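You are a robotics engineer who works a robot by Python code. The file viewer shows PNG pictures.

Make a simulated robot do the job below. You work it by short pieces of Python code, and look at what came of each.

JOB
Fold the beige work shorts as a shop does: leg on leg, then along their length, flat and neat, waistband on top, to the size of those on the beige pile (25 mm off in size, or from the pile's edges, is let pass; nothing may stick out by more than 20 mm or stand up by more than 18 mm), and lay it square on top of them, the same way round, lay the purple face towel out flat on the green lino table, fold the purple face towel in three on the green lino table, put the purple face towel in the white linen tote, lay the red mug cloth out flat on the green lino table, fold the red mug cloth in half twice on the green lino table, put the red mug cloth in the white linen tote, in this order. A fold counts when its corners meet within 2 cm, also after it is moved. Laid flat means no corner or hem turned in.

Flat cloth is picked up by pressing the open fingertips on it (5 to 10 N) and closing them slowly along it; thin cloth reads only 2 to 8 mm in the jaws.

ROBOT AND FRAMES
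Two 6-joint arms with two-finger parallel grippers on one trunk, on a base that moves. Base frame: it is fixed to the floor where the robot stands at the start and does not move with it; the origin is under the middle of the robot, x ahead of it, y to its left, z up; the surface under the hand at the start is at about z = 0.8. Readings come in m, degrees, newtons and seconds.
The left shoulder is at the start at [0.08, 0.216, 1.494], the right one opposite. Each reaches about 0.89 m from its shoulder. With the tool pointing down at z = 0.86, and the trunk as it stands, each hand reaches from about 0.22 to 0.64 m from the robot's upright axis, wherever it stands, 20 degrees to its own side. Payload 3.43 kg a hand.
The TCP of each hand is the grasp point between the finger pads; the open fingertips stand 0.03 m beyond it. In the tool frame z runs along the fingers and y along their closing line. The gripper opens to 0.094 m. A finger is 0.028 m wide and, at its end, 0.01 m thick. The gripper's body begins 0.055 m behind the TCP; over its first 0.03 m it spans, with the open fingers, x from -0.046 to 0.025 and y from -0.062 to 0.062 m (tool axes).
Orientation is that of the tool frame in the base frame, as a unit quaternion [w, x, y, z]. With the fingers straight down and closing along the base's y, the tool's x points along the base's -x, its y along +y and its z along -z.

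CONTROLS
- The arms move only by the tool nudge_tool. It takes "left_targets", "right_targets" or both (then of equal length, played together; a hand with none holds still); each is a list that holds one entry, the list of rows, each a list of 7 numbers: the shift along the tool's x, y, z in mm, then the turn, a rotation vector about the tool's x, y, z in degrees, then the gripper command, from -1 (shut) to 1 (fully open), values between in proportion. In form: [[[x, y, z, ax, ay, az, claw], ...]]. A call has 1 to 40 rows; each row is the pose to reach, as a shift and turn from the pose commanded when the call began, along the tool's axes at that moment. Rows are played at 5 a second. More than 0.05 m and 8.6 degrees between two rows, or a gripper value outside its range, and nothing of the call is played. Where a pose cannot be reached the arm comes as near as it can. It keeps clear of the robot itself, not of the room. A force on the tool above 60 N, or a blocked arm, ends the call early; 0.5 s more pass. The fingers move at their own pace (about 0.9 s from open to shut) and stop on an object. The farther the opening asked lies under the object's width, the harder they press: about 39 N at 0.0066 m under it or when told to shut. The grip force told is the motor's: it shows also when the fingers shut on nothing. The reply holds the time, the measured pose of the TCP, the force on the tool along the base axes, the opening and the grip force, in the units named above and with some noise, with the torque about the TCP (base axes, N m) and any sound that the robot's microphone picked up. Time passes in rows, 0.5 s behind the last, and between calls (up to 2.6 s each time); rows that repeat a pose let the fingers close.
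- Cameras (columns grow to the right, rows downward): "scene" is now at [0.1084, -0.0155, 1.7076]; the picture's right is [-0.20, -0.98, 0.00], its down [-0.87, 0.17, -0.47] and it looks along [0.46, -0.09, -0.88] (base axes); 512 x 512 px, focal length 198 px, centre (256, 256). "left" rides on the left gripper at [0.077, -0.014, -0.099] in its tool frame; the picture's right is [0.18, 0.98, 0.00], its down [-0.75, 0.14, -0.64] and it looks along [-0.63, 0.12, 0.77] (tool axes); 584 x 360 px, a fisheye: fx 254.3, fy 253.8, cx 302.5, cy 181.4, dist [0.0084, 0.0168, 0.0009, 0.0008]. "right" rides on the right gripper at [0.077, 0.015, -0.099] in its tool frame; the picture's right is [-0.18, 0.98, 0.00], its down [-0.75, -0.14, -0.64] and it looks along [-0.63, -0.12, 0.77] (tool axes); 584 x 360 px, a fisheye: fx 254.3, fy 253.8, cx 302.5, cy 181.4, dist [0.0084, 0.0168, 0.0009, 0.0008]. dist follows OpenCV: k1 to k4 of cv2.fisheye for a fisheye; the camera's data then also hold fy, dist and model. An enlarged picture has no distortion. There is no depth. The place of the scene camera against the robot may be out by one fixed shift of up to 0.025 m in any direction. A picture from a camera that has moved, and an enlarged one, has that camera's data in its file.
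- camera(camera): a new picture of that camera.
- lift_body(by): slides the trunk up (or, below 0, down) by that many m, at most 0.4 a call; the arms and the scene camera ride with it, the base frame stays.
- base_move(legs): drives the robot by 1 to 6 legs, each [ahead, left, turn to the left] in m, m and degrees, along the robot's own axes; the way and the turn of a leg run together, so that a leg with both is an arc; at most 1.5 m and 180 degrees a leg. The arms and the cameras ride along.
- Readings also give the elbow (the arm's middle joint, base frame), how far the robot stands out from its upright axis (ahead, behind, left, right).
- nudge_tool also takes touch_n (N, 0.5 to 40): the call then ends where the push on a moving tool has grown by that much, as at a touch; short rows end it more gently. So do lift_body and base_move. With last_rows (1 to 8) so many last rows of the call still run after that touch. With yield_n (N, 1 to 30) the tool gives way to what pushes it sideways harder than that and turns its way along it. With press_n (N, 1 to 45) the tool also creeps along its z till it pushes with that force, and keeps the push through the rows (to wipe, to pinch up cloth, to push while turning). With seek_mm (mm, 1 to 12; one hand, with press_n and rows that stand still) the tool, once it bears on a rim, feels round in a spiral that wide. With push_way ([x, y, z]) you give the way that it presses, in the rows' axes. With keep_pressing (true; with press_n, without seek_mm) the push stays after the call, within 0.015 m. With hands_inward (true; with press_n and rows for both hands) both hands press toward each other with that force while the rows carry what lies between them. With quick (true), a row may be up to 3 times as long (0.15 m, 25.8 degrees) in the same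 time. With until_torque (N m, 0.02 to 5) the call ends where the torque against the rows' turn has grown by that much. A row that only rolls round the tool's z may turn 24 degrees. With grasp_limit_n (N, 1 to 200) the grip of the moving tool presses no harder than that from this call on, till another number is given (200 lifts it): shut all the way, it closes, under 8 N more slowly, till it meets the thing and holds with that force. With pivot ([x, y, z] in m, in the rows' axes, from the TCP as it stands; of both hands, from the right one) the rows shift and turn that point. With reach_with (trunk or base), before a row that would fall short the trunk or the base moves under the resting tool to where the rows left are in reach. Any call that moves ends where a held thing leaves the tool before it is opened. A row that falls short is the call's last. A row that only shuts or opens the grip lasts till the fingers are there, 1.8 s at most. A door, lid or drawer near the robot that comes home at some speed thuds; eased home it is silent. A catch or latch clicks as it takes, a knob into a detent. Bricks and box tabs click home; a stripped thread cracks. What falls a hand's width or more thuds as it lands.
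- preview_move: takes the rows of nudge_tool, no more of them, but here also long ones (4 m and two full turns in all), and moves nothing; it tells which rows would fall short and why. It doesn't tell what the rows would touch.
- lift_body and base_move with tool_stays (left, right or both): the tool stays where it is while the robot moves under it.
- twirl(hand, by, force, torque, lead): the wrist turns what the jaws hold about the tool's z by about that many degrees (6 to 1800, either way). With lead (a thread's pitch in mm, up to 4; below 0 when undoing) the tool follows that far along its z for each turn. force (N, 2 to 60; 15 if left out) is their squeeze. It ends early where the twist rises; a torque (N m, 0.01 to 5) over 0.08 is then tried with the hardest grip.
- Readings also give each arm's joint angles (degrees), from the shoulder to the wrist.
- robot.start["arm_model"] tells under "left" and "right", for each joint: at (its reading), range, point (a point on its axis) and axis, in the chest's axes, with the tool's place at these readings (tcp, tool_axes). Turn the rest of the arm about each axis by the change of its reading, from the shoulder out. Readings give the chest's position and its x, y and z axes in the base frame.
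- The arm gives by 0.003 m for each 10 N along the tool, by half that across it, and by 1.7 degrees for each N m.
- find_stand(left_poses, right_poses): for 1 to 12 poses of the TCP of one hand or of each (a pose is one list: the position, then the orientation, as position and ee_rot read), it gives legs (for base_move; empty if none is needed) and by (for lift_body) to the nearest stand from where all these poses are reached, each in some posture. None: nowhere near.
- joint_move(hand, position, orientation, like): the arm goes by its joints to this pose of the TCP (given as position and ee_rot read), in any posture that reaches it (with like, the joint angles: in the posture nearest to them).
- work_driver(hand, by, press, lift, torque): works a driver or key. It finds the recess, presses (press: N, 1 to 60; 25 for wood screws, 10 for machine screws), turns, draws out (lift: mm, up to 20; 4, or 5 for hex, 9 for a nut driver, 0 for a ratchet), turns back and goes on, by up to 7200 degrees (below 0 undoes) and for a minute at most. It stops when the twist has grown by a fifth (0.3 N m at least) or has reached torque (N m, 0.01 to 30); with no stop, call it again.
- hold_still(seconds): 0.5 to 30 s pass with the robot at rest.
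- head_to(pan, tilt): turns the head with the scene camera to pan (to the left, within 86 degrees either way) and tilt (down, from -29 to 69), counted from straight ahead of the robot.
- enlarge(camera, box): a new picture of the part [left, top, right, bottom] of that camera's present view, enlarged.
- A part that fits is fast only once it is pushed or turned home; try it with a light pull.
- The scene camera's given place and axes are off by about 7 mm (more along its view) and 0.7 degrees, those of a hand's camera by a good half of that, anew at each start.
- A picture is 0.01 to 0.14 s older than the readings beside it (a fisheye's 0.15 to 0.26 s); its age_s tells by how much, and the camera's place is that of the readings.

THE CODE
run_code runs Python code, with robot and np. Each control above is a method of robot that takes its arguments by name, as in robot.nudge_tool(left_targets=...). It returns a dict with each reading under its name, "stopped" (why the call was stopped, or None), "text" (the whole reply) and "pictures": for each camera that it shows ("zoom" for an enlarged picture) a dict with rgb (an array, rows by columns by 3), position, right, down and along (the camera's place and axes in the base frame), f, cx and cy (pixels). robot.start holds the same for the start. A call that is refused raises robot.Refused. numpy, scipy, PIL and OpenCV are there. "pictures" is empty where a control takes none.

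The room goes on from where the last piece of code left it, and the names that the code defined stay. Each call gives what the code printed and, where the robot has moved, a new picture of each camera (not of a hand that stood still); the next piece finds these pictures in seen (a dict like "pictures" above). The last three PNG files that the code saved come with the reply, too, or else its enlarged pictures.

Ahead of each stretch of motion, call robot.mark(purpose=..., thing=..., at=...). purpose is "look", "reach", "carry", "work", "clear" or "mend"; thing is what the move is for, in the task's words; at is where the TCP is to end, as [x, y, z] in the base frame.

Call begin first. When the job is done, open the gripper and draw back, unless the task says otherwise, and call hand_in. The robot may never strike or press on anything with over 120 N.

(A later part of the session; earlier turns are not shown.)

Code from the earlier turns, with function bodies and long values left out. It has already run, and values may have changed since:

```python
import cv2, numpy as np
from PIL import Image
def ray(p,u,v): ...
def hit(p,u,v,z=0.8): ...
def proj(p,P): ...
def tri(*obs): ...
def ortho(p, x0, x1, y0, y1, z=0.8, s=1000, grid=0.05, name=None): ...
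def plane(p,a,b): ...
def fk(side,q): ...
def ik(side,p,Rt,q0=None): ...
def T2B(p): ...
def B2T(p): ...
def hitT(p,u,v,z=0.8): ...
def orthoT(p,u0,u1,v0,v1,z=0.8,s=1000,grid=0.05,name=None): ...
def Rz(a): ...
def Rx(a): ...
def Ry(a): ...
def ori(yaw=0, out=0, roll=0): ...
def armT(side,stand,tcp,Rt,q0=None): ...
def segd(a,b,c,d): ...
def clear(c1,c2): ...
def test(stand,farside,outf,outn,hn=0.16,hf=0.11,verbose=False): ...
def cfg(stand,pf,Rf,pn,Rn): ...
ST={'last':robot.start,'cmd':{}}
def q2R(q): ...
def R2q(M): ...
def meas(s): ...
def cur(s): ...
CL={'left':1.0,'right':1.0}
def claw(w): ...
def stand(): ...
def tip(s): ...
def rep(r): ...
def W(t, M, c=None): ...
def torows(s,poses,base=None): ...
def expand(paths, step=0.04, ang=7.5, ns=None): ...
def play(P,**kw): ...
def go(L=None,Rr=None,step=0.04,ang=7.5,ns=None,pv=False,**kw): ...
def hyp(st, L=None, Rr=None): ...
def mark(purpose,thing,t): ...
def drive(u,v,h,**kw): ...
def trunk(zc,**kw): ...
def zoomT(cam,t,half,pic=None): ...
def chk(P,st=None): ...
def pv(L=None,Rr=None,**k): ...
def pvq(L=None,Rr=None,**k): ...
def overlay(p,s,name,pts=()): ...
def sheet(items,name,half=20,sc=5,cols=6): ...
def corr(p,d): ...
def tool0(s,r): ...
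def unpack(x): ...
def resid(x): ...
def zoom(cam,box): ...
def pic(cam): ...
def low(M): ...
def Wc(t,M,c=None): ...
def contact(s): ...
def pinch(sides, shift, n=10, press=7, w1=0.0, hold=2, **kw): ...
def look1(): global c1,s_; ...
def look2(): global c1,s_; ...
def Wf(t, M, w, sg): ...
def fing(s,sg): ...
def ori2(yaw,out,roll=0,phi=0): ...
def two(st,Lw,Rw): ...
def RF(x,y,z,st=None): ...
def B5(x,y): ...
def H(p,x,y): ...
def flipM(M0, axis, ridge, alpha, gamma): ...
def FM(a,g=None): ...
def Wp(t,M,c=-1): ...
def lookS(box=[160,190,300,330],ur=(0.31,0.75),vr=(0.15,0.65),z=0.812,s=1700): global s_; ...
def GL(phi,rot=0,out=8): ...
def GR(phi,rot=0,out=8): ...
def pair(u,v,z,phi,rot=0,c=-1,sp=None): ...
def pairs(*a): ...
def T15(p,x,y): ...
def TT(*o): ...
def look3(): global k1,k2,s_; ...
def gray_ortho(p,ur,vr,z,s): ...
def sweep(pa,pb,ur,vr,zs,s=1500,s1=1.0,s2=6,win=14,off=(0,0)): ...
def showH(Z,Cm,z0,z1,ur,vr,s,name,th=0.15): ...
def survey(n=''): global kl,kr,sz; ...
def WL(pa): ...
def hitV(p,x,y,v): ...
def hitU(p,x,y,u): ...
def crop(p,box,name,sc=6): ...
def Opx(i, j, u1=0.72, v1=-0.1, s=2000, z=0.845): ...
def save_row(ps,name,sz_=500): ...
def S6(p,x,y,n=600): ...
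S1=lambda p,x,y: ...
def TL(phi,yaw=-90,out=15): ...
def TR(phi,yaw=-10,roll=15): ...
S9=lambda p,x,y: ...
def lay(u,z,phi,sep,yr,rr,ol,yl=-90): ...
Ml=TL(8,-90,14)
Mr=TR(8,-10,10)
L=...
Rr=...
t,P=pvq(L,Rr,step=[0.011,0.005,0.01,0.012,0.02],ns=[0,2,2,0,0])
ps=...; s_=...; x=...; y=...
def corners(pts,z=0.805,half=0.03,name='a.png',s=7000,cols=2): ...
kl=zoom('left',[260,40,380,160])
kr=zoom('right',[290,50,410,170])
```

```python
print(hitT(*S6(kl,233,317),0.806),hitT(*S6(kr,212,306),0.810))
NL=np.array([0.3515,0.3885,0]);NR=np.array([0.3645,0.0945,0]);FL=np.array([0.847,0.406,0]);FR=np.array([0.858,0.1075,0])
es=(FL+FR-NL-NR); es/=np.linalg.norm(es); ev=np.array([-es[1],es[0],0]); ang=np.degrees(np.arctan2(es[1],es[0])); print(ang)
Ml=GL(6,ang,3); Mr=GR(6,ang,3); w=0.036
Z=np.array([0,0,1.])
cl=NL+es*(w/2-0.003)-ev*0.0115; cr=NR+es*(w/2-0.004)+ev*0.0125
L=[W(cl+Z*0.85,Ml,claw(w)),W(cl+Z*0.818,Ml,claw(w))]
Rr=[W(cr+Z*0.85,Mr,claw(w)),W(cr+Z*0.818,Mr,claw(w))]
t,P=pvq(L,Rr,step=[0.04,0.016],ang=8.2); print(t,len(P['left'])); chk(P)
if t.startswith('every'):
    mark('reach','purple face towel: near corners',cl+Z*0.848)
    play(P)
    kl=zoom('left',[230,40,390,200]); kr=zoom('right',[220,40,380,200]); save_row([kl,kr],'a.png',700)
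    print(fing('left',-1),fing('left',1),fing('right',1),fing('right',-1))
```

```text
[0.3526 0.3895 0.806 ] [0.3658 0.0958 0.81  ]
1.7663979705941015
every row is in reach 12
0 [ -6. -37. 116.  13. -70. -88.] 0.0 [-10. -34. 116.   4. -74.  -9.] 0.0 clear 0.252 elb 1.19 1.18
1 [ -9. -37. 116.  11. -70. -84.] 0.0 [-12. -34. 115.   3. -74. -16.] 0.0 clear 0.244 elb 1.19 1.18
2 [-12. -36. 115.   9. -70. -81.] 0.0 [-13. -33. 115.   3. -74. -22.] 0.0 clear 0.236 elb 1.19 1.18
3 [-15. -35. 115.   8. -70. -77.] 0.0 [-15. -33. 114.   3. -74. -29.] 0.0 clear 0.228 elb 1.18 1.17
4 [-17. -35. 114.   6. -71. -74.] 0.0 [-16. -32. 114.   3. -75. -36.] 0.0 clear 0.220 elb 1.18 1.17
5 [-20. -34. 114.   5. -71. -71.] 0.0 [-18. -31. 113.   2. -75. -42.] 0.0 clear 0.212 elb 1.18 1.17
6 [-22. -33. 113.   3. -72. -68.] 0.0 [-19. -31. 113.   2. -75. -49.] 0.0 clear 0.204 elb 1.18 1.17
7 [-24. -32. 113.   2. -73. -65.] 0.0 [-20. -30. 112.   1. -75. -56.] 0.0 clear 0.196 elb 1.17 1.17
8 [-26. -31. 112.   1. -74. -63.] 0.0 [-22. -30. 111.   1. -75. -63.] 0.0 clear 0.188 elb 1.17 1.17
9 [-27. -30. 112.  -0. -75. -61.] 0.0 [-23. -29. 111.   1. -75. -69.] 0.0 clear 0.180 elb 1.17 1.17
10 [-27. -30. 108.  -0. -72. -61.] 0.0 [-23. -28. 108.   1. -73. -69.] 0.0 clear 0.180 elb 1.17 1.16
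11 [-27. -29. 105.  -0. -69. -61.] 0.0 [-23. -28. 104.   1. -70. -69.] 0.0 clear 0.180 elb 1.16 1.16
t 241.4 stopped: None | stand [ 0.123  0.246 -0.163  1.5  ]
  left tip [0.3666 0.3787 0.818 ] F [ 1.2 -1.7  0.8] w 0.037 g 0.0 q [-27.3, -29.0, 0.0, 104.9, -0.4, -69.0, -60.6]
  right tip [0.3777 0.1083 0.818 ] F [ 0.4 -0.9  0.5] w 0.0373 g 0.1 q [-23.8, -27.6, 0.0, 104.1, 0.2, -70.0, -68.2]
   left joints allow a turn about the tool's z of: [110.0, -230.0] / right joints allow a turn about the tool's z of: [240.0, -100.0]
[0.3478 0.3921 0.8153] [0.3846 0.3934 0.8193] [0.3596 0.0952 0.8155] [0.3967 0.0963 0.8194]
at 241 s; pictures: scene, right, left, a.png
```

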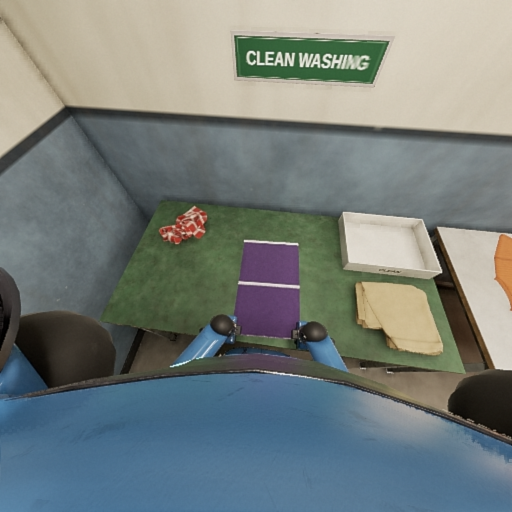

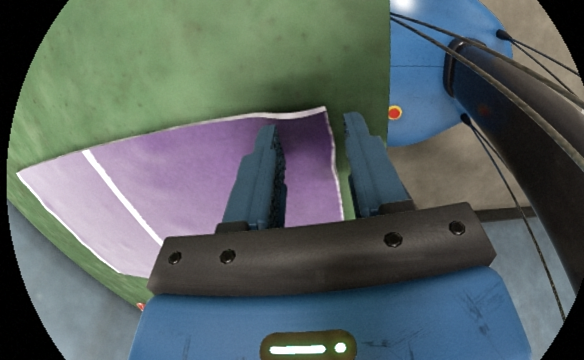

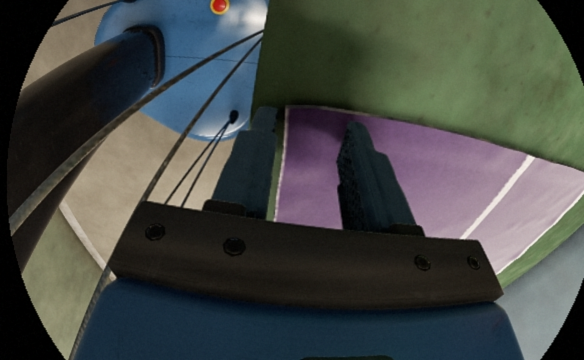

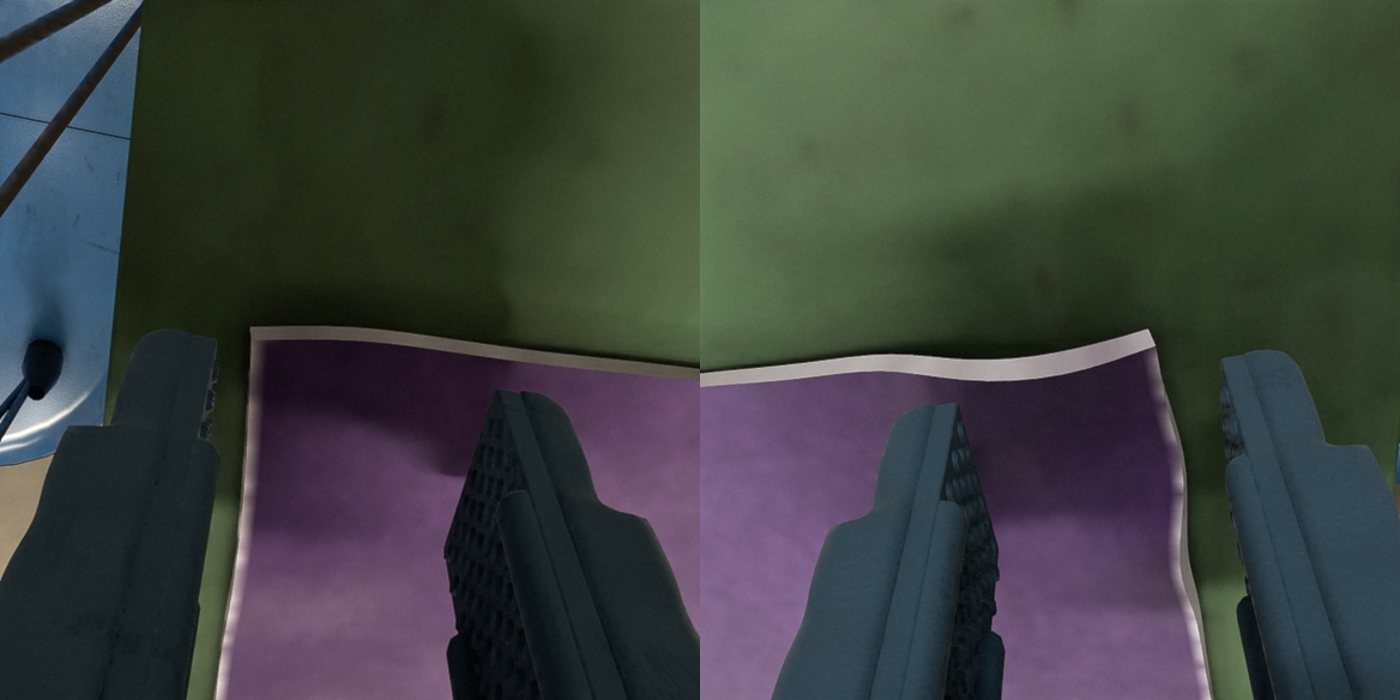

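```python
def pinch2(sides,shift,n=5,press=6,wm=0.011,hold=2):
    P={}
    for s in sides:
        p,M=cur(s); c0=CL[s]; c1=claw(wm); w0=(c0+1)/2*0.094; f=(w0-wm)/(w0-0.003)
        P[s]=[(p,M,c0)]*2+[(p+M[:,1]*shift[s]/1000*f*i/n,M,c0+(c1-c0)*i/n) for i in range(1,n+1)]
        P[s]+=[(p+M[:,1]*shift[s]/1000,M,-1)]*(hold+1)
    return play(P,press_n=press)
mark('work','purple face towel: first fold',cl+Z*0.833)
cl2=cl+es*0.0015-ev*0.002; cr2=cr+es*0.003
go([W(cl2+Z*0.799,Ml,claw(w))],[W(cr2+Z*0.799,Mr,claw(w))],step=0.005,touch_n=6)
print(fing('left',-1),fing('left',1),fing('right',1),fing('right',-1))
CL['left']=CL['right']=claw(0.037)
pinch2(['left','right'],{'left':16,'right':-16})
kl=zoom('left',[230,40,390,200]); kr=zoom('right',[220,40,380,200]); save_row([kl,kr],'a.png',700)
```

```text
t 242.8 stopped: stopped in row 4 (left hand): the force on the tool changed by as much as was asked; the commanded pose now lies on the row's line, as far along as the tool got | stand [ 0.123  0.246 -0.163  1.5  ]
  left tip [0.3669 0.3782 0.8037] F [ 1.2 -0.2  2.7] w 0.0373 g 0.2 q [-27.4, -28.0, 0.0, 101.6, -0.5, -67.0, -60.5]
  right tip [0.3803 0.1076 0.8041] F [-0.8  1.9  0.5] w 0.0373 g 0.0 q [-23.3, -26.4, 0.0, 100.9, 0.2, -67.9, -68.7]
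   left joints allow a turn about the tool's z of: [110.0, -230.0] / right joints allow a turn about the tool's z of: [240.0, -100.0] / stopped in row 4 (left hand): the force on the tool changed by as much as was asked; the commanded pose now lies on the row's line, as far along as the tool got
[0.348  0.3915 0.8011] [0.385  0.3928 0.8049] [0.3622 0.0946 0.8016] [0.3992 0.0957 0.8055]
t 245.0 stopped: None | stand [ 0.121  0.246 -0.163  1.5  ]
  left tip [0.3838 0.3772 0.8029] F [-1.   0.7  6.8] w 0.0043 g 38.8 q [-25.2, -25.8, 0.0, 100.1, -0.3, -67.4, -62.7]
  right tip [0.3951 0.1086 0.8034] F [-0.1  0.7  5.5] w 0.0046 g 23.5 q [-21.5, -24.4, 0.0, 99.4, 0.5, -68.2, -70.6]
   left joints allow a turn about the tool's z of: [110.0, -230.0] / right joints allow a turn about the tool's z of: [240.0, -100.0]
at 245 s; pictures: scene, right, left, a.png
```

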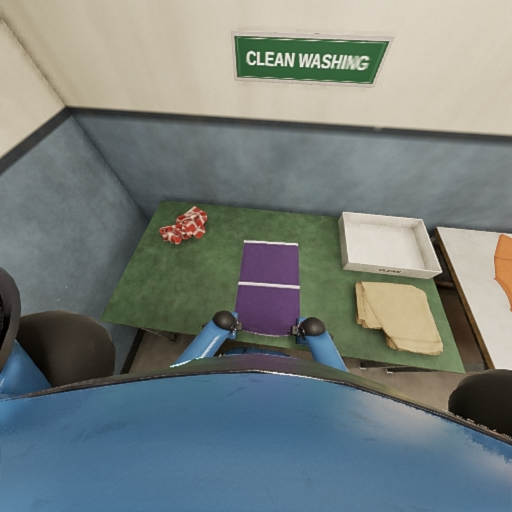

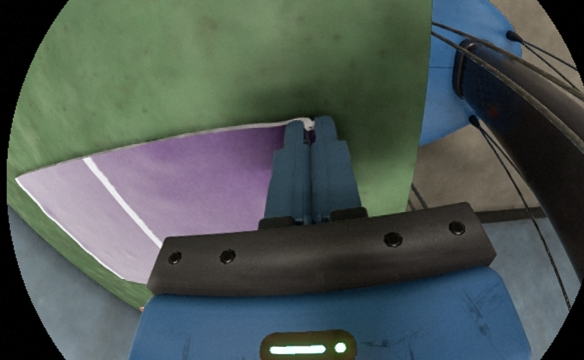

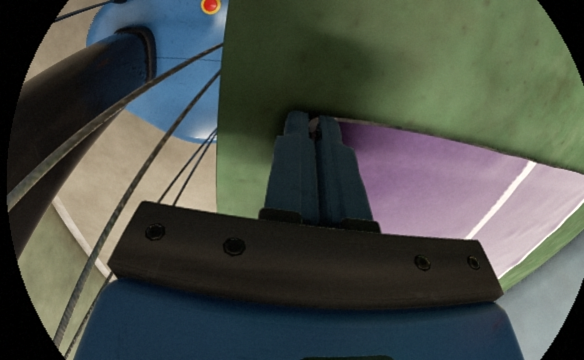

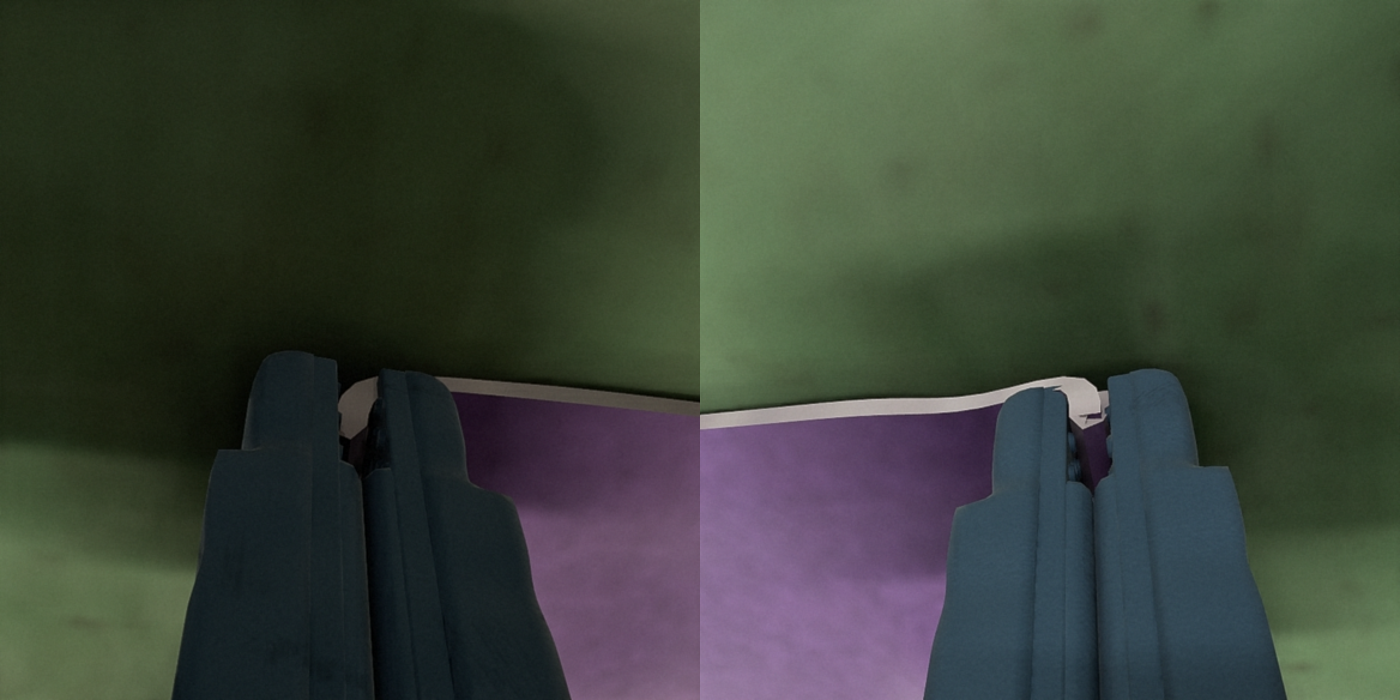

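```python
l0=tip('left').copy(); r0=tip('right').copy(); l0[2]=r0[2]=0
def F1(d,z,phi,inn=0.0): return W(l0+es*d-ev*inn+Z*z,GL(phi,ang,3),-1),W(r0+es*d+ev*inn+Z*z,GR(phi,ang,3),-1)
wp=[F1(0.006,0.825,6),F1(0.06,0.885,5),F1(0.125,0.918,2),F1(0.185,0.89,-2),F1(0.245,0.838,-4)]
t,P=pvq([a for a,b in wp],[b for a,b in wp],step=[0.012,0.022,0.022,0.022,0.018]); print(t,len(P['left'])); 
if t.startswith('every'):
    mark('work','purple face towel: first fold',l0+es*0.245+Z*0.868)
    play(P)
    ps=pic('scene'); x,y=proj(ps,T2B([0.66,0.26,0.8]))
    s_=zoom('scene',[x-60,y-60,x+60,y+60]); orthoT(s_,0.45,0.92,0.02,0.48,0.806,s=2000,grid=0.02,name='a.png')
    kl=zoom('left',[130,20,430,240]); kr=zoom('right',[180,20,480,240]); save_row([kl,kr],'b.png',700)
```

```text
every row is in reach 19
t 250.0 stopped: None | stand [ 0.123  0.246 -0.163  1.5  ]
  left tip [0.6292 0.3839 0.8343] F [-0.3 -1.4 -1. ] w 0.004 g 38.6 q [-8.1, 17.1, 0.0, 62.1, 3.9, -82.9, -80.8]
  right tip [0.6421 0.1171 0.8351] F [1.1 0.6 0.5] w 0.0043 g 23.2 q [-9.4, 20.4, 0.0, 57.4, 3.6, -81.6, -83.4]
   left joints allow a turn about the tool's z of: [90.0, -250.0] / right joints allow a turn about the tool's z of: [250.0, -90.0]
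at 250 s; pictures: scene, right, left, a.png, b.png
```

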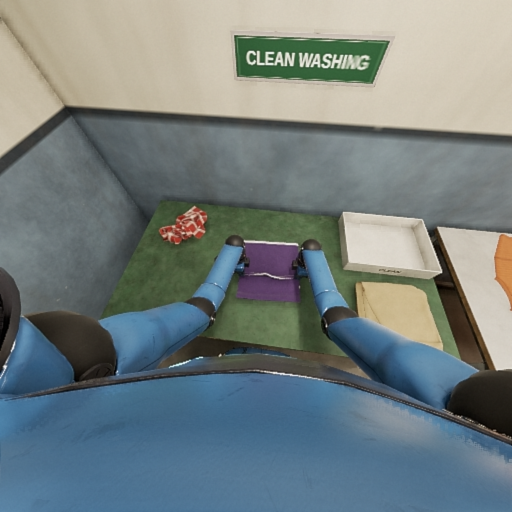

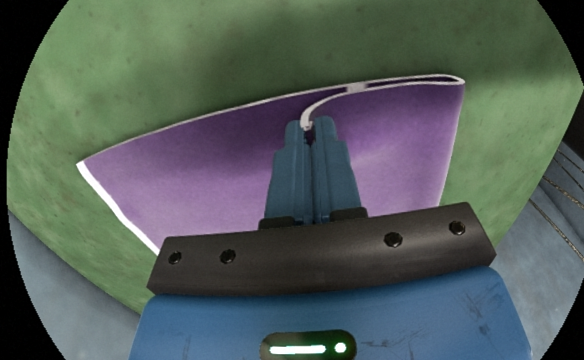

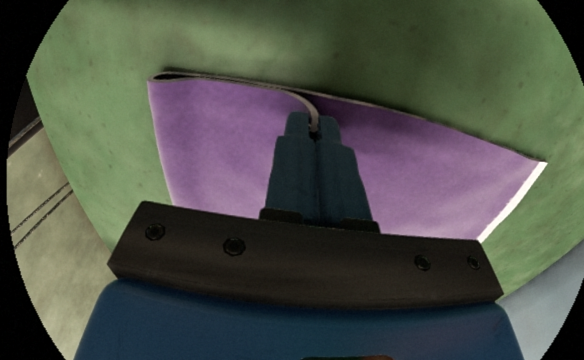

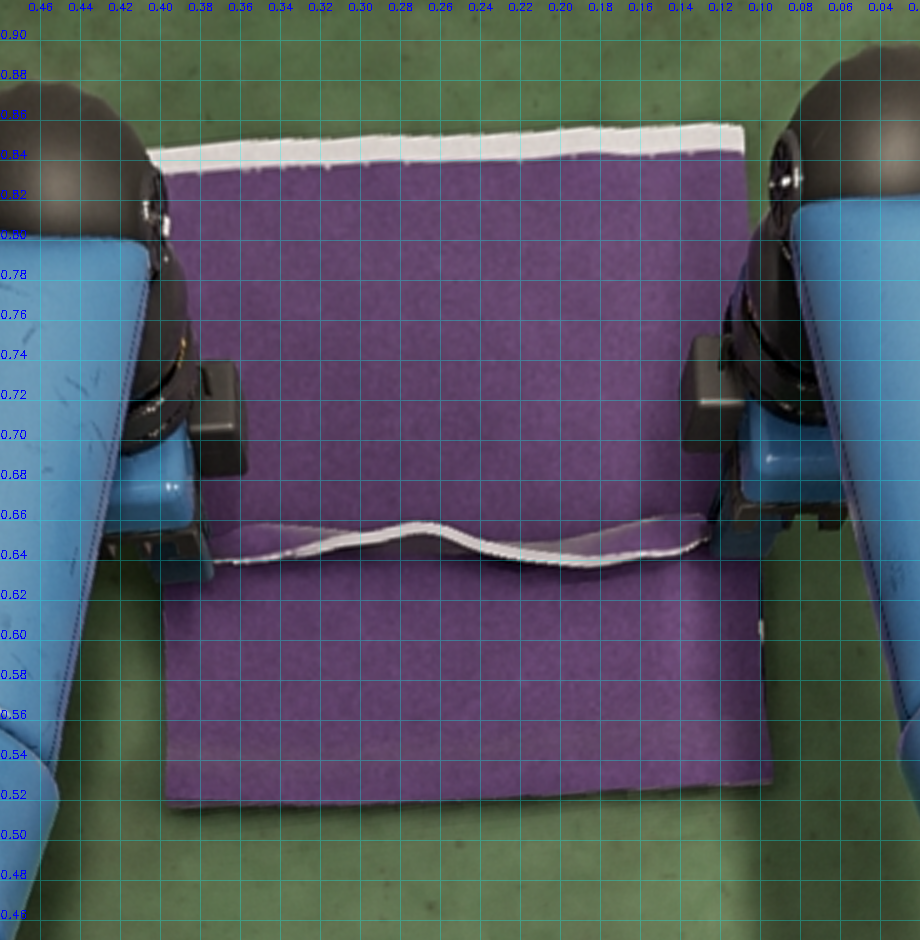

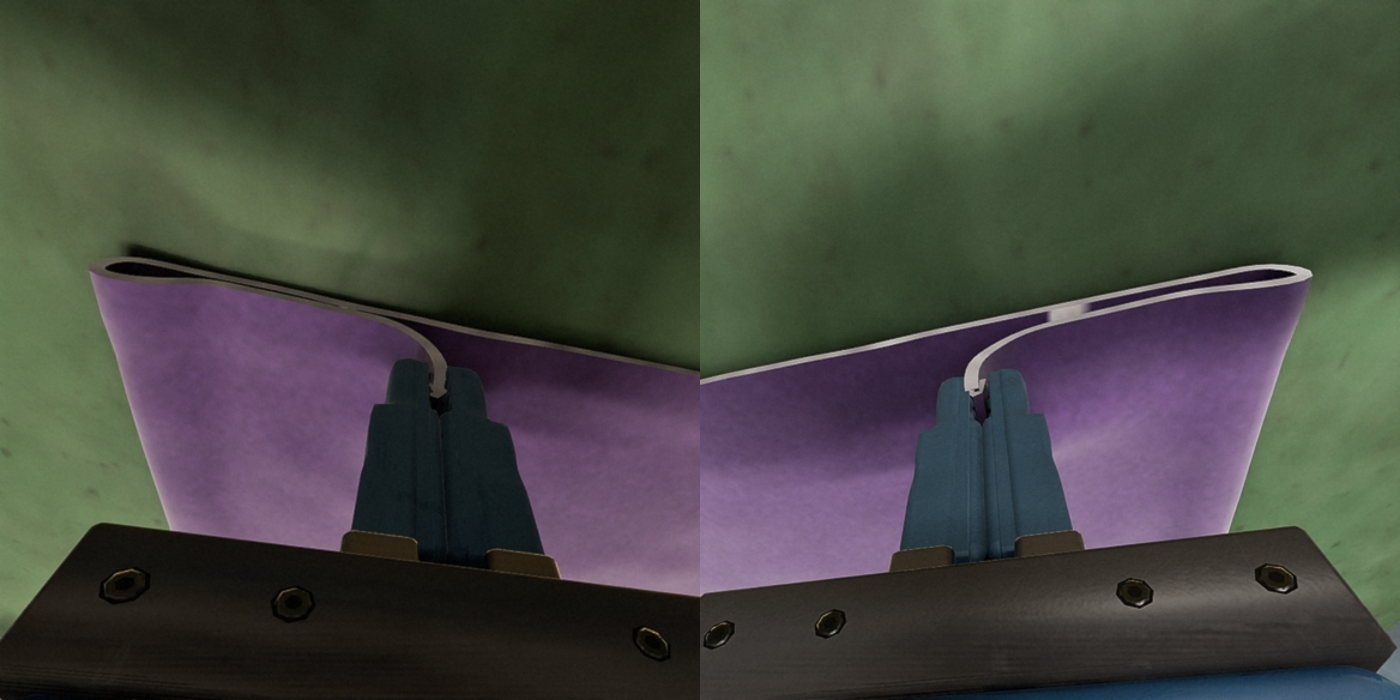

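```python
def F1(d,z,phi,c=-1): return W(l0+es*d+Z*z,GL(phi,ang,3),c),W(r0+es*(d-0.001)+Z*z,GR(phi,ang,3),c)
c1=claw(0.034)
wp=[F1(0.262,0.821,0),F1(0.276,0.821,0,c1),F1(0.276,0.821,0,c1),F1(0.303,0.826,3,c1),F1(0.325,0.875,10,claw(0.036))]
t,P=pvq([a for a,b in wp],[b for a,b in wp],step=[0.009,0.01,0.01,0.012,0.02],ns=[0,3,2,0,0]); print(t,len(P['left'])); chk(P)
```

```text
every row is in reach 14
0 [ -8.  17.  62.   3. -81. -80.] 0.0 [ -9.  20.  58.   3. -80. -83.] 0.0 clear 0.178 elb 1.16 1.17
1 [ -8.  17.  60.   3. -78. -81.] 0.0 [ -9.  20.  56.   3. -77. -83.] 0.0 clear 0.178 elb 1.17 1.17
2 [ -8.  18.  59.   3. -76. -81.] 0.0 [ -9.  21.  54.   3. -75. -83.] 0.0 clear 0.178 elb 1.17 1.17
3 [ -8.  19.  57.   3. -75. -81.] 0.0 [ -9.  22.  53.   3. -74. -83.] 0.0 clear 0.178 elb 1.17 1.18
4 [ -8.  20.  56.   3. -75. -81.] 0.0 [ -9.  23.  51.   3. -73. -84.] 0.0 clear 0.178 elb 1.17 1.18
5 [ -8.  21.  54.   3. -74. -81.] 0.0 [ -9.  24.  49.   3. -73. -84.] 0.0 clear 0.178 elb 1.17 1.18
6 [ -8.  21.  54.   3. -74. -81.] 0.0 [ -9.  24.  49.   3. -73. -84.] 0.0 clear 0.178 elb 1.17 1.18
7 [ -8.  21.  54.   3. -74. -81.] 0.0 [ -9.  24.  49.   3. -73. -84.] 0.0 clear 0.178 elb 1.17 1.18
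8 [ -8.  22.  53.   3. -73. -81.] 0.0 [ -9.  25.  48.   3. -71. -84.] 0.0 clear 0.178 elb 1.18 1.19
9 [ -8.  23.  52.   3. -72. -81.] 0.0 [ -9.  26.  46.   3. -70. -84.] 0.0 clear 0.178 elb 1.18 1.19
10 [ -8.  24.  50.   3. -71. -81.] 0.0 [ -9.  27.  45.   3. -69. -84.] 0.0 clear 0.178 elb 1.18 1.19
11 [ -8.  22.  56.   2. -72. -81.] 0.0 [ -9.  25.  51.   2. -71. -84.] 0.0 clear 0.178 elb 1.18 1.19
12 [ -8.  20.  61.   2. -74. -81.] 0.0 [ -9.  23.  57.   2. -72. -84.] 0.0 clear 0.178 elb 1.17 1.18
13 [ -8.  19.  66.   1. -75. -81.] 0.0 [ -9.  22.  62.   2. -73. -84.] 0.0 clear 0.178 elb 1.17 1.18
at 250 s; pictures: scene
```

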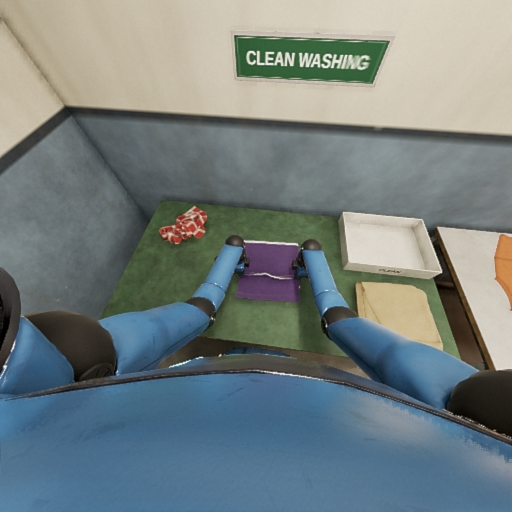

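```python
mark('work','purple face towel: first fold',l0+es*0.325+Z*0.905)
play(P)
def lookT(ur=(0.45,0.92),vr=(0.02,0.48),z=0.808,h=60,s=2000):
    global s_,ps
    ps=pic('scene'); x,y=proj(ps,T2B([np.mean(ur),np.mean(vr),z]))
    s_=zoom('scene',[x-h,y-h,x+h,y+h]); orthoT(s_,*ur,*vr,z,s=s,grid=0.02,name='a.png')
lookT()
kl=zoom('left',[130,20,430,240]); kr=zoom('right',[180,20,480,240]); save_row([kl,kr],'b.png',800)
```

```text
t 253.3 stopped: None | stand [ 0.123  0.247 -0.163  1.5  ]
  left tip [0.7092 0.3869 0.8714] F [ 0.1 -1.  -1.8] w 0.037 g 0.1 q [-7.4, 20.0, 0.0, 64.2, 1.8, -74.3, -81.6]
  right tip [0.7209 0.1204 0.8719] F [ 1.1 -0.8 -0.1] w 0.0366 g 0.1 q [-9.0, 23.0, 0.0, 59.7, 2.2, -72.7, -84.0]
   left joints allow a turn about the tool's z of: [90.0, -250.0] / right joints allow a turn about the tool's z of: [250.0, -80.0]
at 253 s; pictures: scene, right, left, a.png, b.png
```

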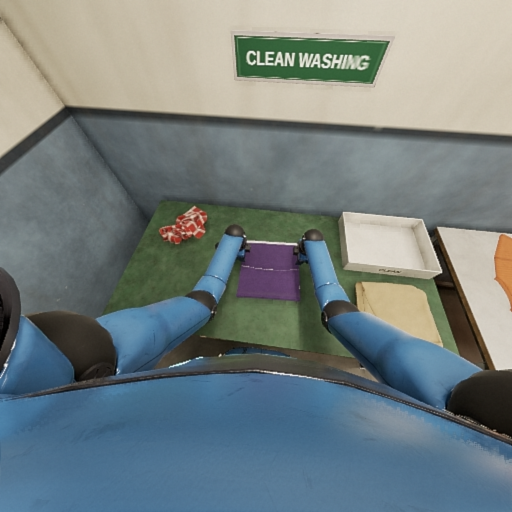

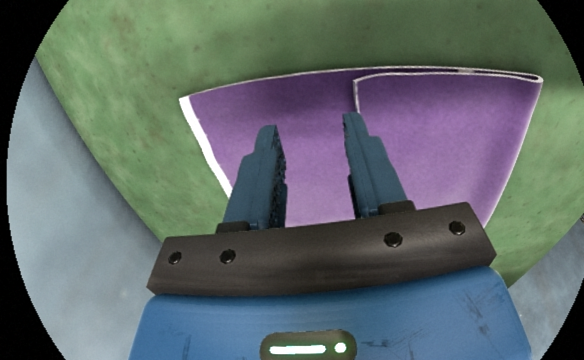

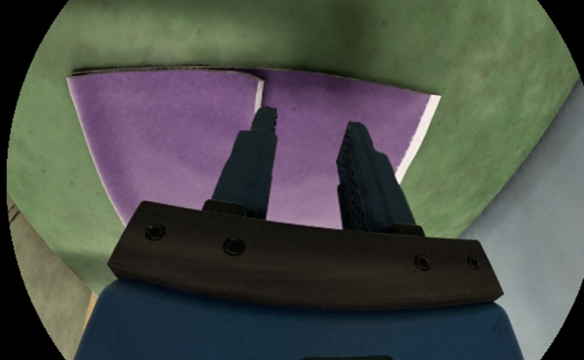

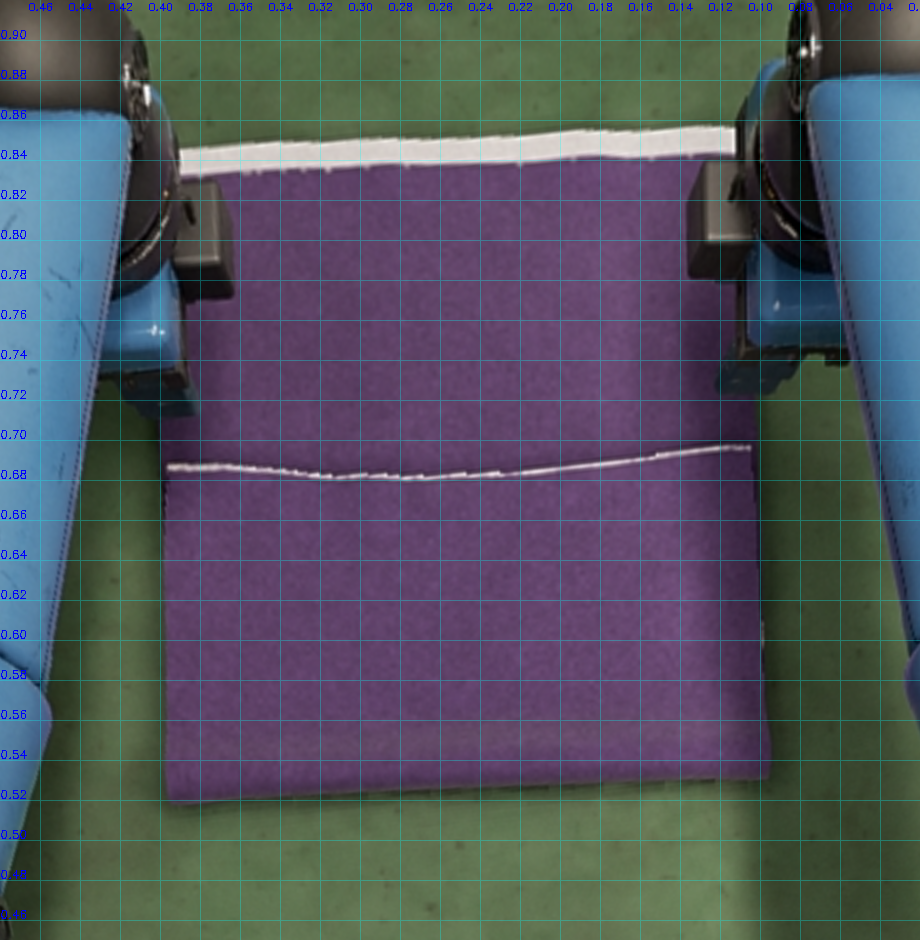

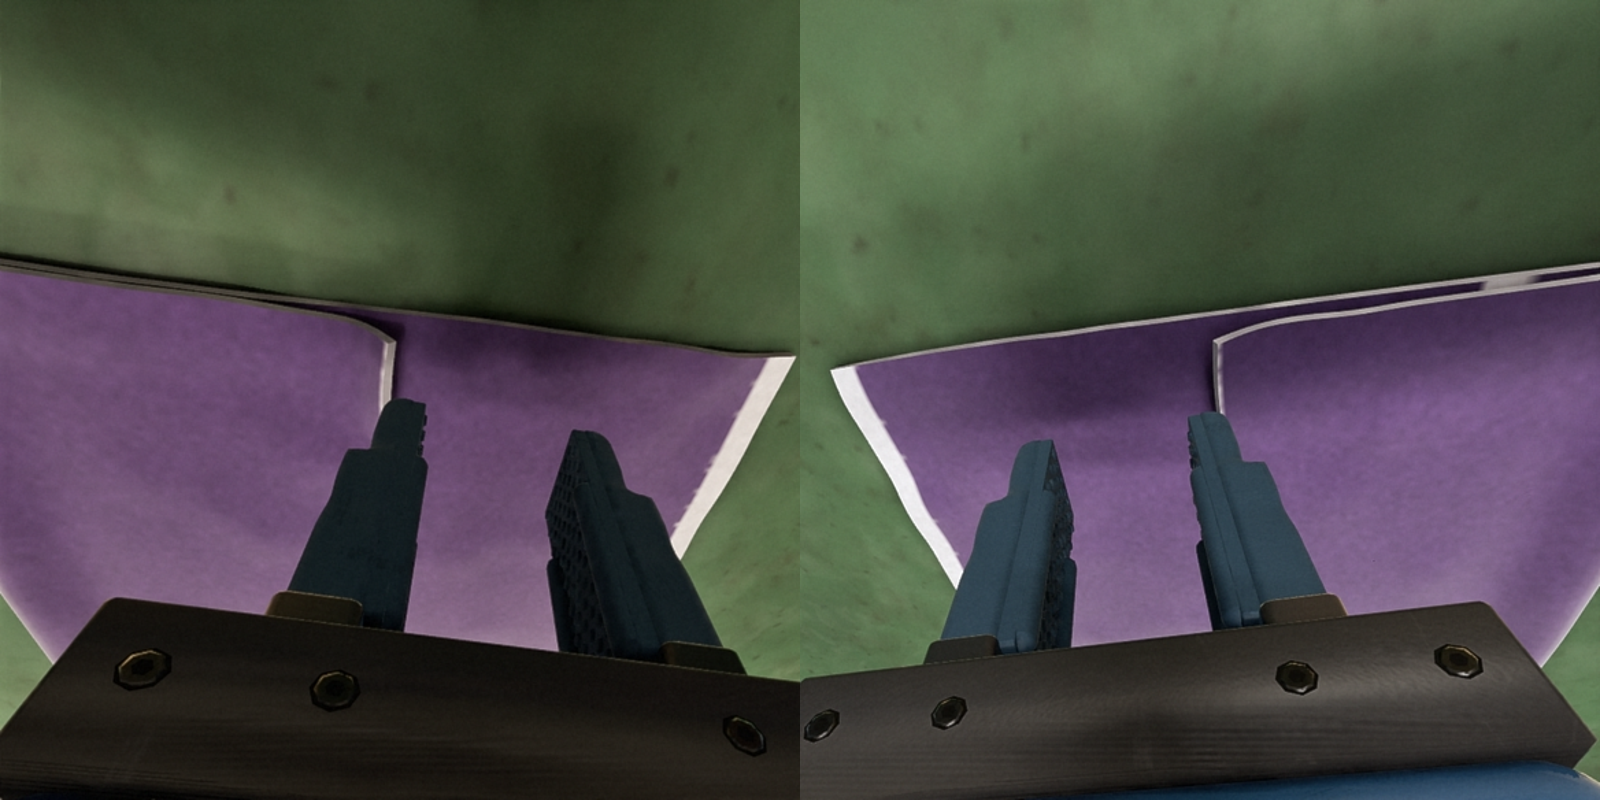

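```python
def Op(u,v,z,p=None):
    p=s_ if p is None else p
    x,y=proj(p,T2B([u,v,z])); return (p,x,y)
S8=lambda p,x,y:S6(p,x,y,800)
print('hemL',TT(Op(0.6875,0.3965,0.808),S8(kl,388,343)))
print('hemR',TT(Op(0.6975,0.1045,0.808),S8(kr,422,344)))
print('farL',hitT(*S8(kl,794,357),0.806),'farR',hitT(*S8(kr,32,372),0.806))
st=stand()
for zc in (1.33,1.28,1.24):
  for su in (0.123,0.14):
    for phi in (0,10,20):
        s2=np.array([su,st[1],st[2],zc]); print(zc,su,phi,end=' ')
        two(s2,W([0.833,0.394,0.803],GL(phi,ang,3)),W([0.844,0.12,0.803],GR(phi,ang,3)))
```

```text
hemL (array([0.6825, 0.3953, 0.8174]), [[-0.2, 0.2], [0.6, 0.6]])
hemR (array([0.6927, 0.107 , 0.8192]), [[-0.5, -0.7], [1.7, -1.8]])
farL [0.8434 0.4094 0.806 ] farR [0.8588 0.1123 0.806 ]
1.33 0.123 0 L [ -5.  59.  12.   3. -70. -84.] 9.0 R [ -7.  59.  12.   3. -68. -86.] 19.2 clear 0.186 elb 1.18
1.33 0.123 10 L [ -5.  44.  42.   2. -76. -83.] 0.0 R [ -7.  49.  31.   2. -70. -85.] 0.0 clear 0.184 elb 1.09
1.33 0.123 20 L [ -6.  34.  58.   0. -72. -83.] 0.0 R [ -8.  37.  52.   1. -69. -85.] 0.0 clear 0.184 elb 1.05
1.33 0.14 0 L [ -5.  54.  23.   3. -77. -84.] 0.0 R [ -7.  59.  12.   3. -70. -86.] 7.8 clear 0.184 elb 1.14
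1.33 0.14 10 L [ -6.  39.  51.   2. -80. -83.] 0.0 R [ -8.  43.  43.   2. -76. -85.] 0.0 clear 0.184 elb 1.07
1.33 0.14 20 L [ -6.  30.  64.   0. -74. -83.] 0.0 R [ -8.  34.  58.   1. -72. -85.] 0.0 clear 0.184 elb 1.04
1.28 0.123 0 L [ -5.  55.  29.   3. -84. -83.] 0.0 R [ -7.  63.  12.   3. -75. -86.] 5.0 clear 0.184 elb 1.10
1.28 0.123 10 L [ -5.  42.  54.   2. -86. -83.] 0.0 R [ -7.  46.  46.   2. -82. -85.] 0.0 clear 0.184 elb 1.04
1.28 0.123 20 L [ -6.  34.  67.   0. -81. -83.] 0.0 R [ -8.  37.  62.   1. -78. -85.] 0.0 clear 0.184 elb 1.00
1.28 0.14 0 L [ -5.  49.  42.   3. -91. -83.] 0.0 R [ -7.  54.  31.   3. -85. -85.] 0.0 clear 0.184 elb 1.07
1.28 0.14 10 L [ -6.  39.  61.   2. -89. -83.] 0.0 R [ -8.  42.  54.   2. -86. -85.] 0.0 clear 0.184 elb 1.02
1.28 0.14 20 L [ -6.  31.  72.   0. -83. -83.] 0.0 R [ -8.  34.  67.   1. -81. -84.] 0.0 clear 0.184 elb 0.99
1.24 0.123 0 L [ -5.  53.  41.   3. -94. -83.] 0.0 R [ -7.  60.  28.   3. -87. -85.] 0.0 clear 0.184 elb 1.05
1.24 0.123 10 L [ -5.  43.  60.   2. -93. -83.] 0.0 R [ -7.  46.  54.   2. -90. -85.] 0.0 clear 0.184 elb 1.00
1.24 0.123 20 L [ -6.  35.  72.   0. -87. -83.] 0.0 R [ -8.  38.  68.   1. -85. -85.] 0.0 clear 0.184 elb 0.96
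1.24 0.14 0 L [ -5.  48.  50.   3. -98. -83.] 0.0 R [ -7.  53.  42.   3. -94. -85.] 0.0 clear 0.184 elb 1.03
1.24 0.14 10 L [ -6.  39.  66.   2. -95. -82.] 0.0 R [ -8.  42.  61.   2. -93. -84.] 0.0 clear 0.184 elb 0.98
1.24 0.14 20 L [ -6.  32.  77.   0. -89. -82.] 0.0 R [ -8.  35.  73.   1. -87. -84.] 0.0 clear 0.184 elb 0.95
at 253 s; pictures: none, as the robot has not moved
```

```python
for su,zc in [(0.123,1.265),(0.141,1.265),(0.141,1.28)]:
    s2=np.array([su,st[1],st[2],zc]); print(su,zc)
    two(s2,cur('left'),cur('right'))
    for u,z,phi in [(0.833,0.85,2),(0.833,0.803,-3),(0.815,0.83,0),(0.76,0.885,12),(0.69,0.92,26),(0.62,0.89,24),(0.555,0.83,16)]:
        print(' ',u,z,phi,end=' '); two(s2,W([u,0.39,z],GL(phi,ang,3)),W([u+0.011,0.118,z],GR(phi,ang,3)))
```

```text
0.123 1.265
L [  -8.   25.  100.    1. -115.  -80.] 0.0 R [  -9.   27.   96.    2. -113.  -82.] 0.0 clear 0.177 elb 0.95
  0.833 0.85 2 L [ -5.  51.  49.   3. -98. -82.] 0.0 R [ -7.  55.  41.   3. -94. -85.] 0.0 clear 0.182 elb 1.07
  0.833 0.803 -3 L [ -5.  63.  17.   3. -82. -83.] 0.0 R [ -7.  65.  12.   3. -78. -86.] 9.4 clear 0.182 elb 1.13
  0.815 0.83 0 L [ -5.  48.  51.   3. -99. -82.] 0.0 R [ -7.  52.  43.   3. -95. -85.] 0.0 clear 0.182 elb 1.05
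  0.76 0.885 12 L [  -7.   32.   90.    1. -110.  -81.] 0.0 R [  -8.   34.   86.    2. -108.  -83.] 0.0 clear 0.182 elb 0.98
  0.69 0.92 26 L [  -9.   17.  119.   -2. -110.  -81.] 0.0 R [ -10.   19.  116.   -1. -109.  -83.] 0.0 clear 0.182 elb 0.93
  0.62 0.89 24 L [ -11.    6.  128.   -2. -110.  -79.] 0.0 R [ -12.    8.  126.   -1. -110.  -81.] 0.0 clear 0.182 elb 0.91
  0.555 0.83 16 L [ -12.   -4.  129.   -1. -109.  -77.] 0.0 R [ -14.   -1.  127.   -0. -109.  -79.] 0.0 clear 0.182 elb 0.90
0.141 1.265
L [  -8.   22.  104.    1. -115.  -80.] 5.0 R [  -9.   25.  100.    2. -115.  -82.] 0.0 clear 0.177 elb 0.94
  0.833 0.85 2 L [  -6.   47.   57.    3. -102.  -82.] 0.0 R [ -7.  50.  51.   3. -99. -84.] 0.0 clear 0.182 elb 1.04
  0.833 0.803 -3 L [ -5.  52.  38.   3. -93. -83.] 0.0 R [ -7.  59.  24.   3. -86. -85.] 0.0 clear 0.182 elb 1.07
  0.815 0.83 0 L [  -6.   44.   59.    3. -102.  -82.] 0.0 R [  -7.   47.   52.    3. -100.  -84.] 0.0 clear 0.182 elb 1.03
  0.76 0.885 12 L [  -7.   29.   95.    1. -112.  -81.] 0.0 R [  -8.   31.   91.    2. -110.  -83.] 0.0 clear 0.182 elb 0.97
  0.69 0.92 26 L [ -10.   15.  122.   -2. -111.  -80.] 0.0 R [ -11.   16.  120.   -1. -110.  -82.] 0.0 clear 0.182 elb 0.92
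  0.62 0.89 24 L [ -12.    3.  132.   -3. -111.  -79.] 0.0 R [ -13.    6.  129.   -2. -110.  -80.] 0.0 clear 0.182 elb 0.91
  0.555 0.83 16 L [ -13.   -6.  132.   -1. -109.  -76.] 0.0 R [ -15.   -4.  130.   -1. -109.  -78.] 0.0 clear 0.182 elb 0.90
0.141 1.28
L [  -8.   22.  103.    1. -114.  -80.] 0.0 R [  -9.   24.   99.    2. -113.  -82.] 0.0 clear 0.177 elb 0.96
  0.833 0.85 2 L [ -6.  46.  55.   3. -99. -82.] 0.0 R [ -7.  50.  48.   3. -96. -85.] 0.0 clear 0.182 elb 1.06
  0.833 0.803 -3 L [ -5.  53.  34.   3. -90. -83.] 0.0 R [ -7.  63.  12.   3. -78. -86.] 1.1 clear 0.182 elb 1.09
  0.815 0.83 0 L [  -6.   44.   57.    3. -100.  -82.] 0.0 R [ -7.  47.  50.   3. -97. -84.] 0.0 clear 0.182 elb 1.04
  0.76 0.885 12 L [  -7.   28.   94.    1. -110.  -81.] 0.0 R [  -8.   30.   90.    2. -108.  -83.] 0.0 clear 0.182 elb 0.98
  0.69 0.92 26 L [ -10.   13.  121.   -2. -108.  -80.] 0.0 R [ -11.   15.  118.   -1. -107.  -82.] 0.0 clear 0.182 elb 0.94
  0.62 0.89 24 L [ -12.    2.  130.   -3. -108.  -79.] 0.0 R [ -13.    4.  128.   -2. -107.  -80.] 0.0 clear 0.182 elb 0.92
  0.555 0.83 16 L [ -13.   -8.  130.   -1. -106.  -76.] 0.0 R [ -15.   -5.  128.   -1. -106.  -78.] 0.0 clear 0.182 elb 0.92
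at 253 s; pictures: none, as the robot has not moved
```

```python
mark('reach','purple face towel: far corners',[0.83,0.394,0.85])
trunk(1.268,tool_stays='both')
s0=stand(); drive(0.142,s0[1],s0[2])
print(ST['last']['stands out'])
lookT(h=80)
kl=zoom('left',[380,40,480,140]); kr=zoom('right',[140,40,240,140]); save_row([kl,kr],'b.png',600)
```

```text
t 257.3 stopped: None | stand [ 0.123  0.246 -0.163  1.268]
  left tip [0.71   0.3868 0.8715] F [-0.5 -3.4 -0.8] w 0.037 g 0.1 q [-7.5, 25.2, 0.0, 98.9, 1.9, -114.1, -80.3]
  right tip [0.7216 0.1203 0.8725] F [0.6 0.5 0.3] w 0.0366 g 0.1 q [-9.0, 27.3, 0.0, 95.5, 2.3, -112.7, -82.4]
t 258.7 stopped: None | stand [ 0.143  0.246 -0.169  1.268]
  left tip [0.7298 0.3867 0.8703] F [-0.9 -0.2 -1.3] w 0.037 g 0.1 q [-7.5, 25.1, 0.0, 98.9, 1.9, -114.0, -80.3]
  right tip [0.7416 0.1202 0.8713] F [0.9 0.2 0.7] w 0.0366 g 0.0 q [-9.0, 27.3, 0.0, 95.4, 2.3, -112.6, -82.4]
[0.63, 0.37, 0.37, 0.36]
at 259 s; pictures: scene, right, left, a.png, b.png
```

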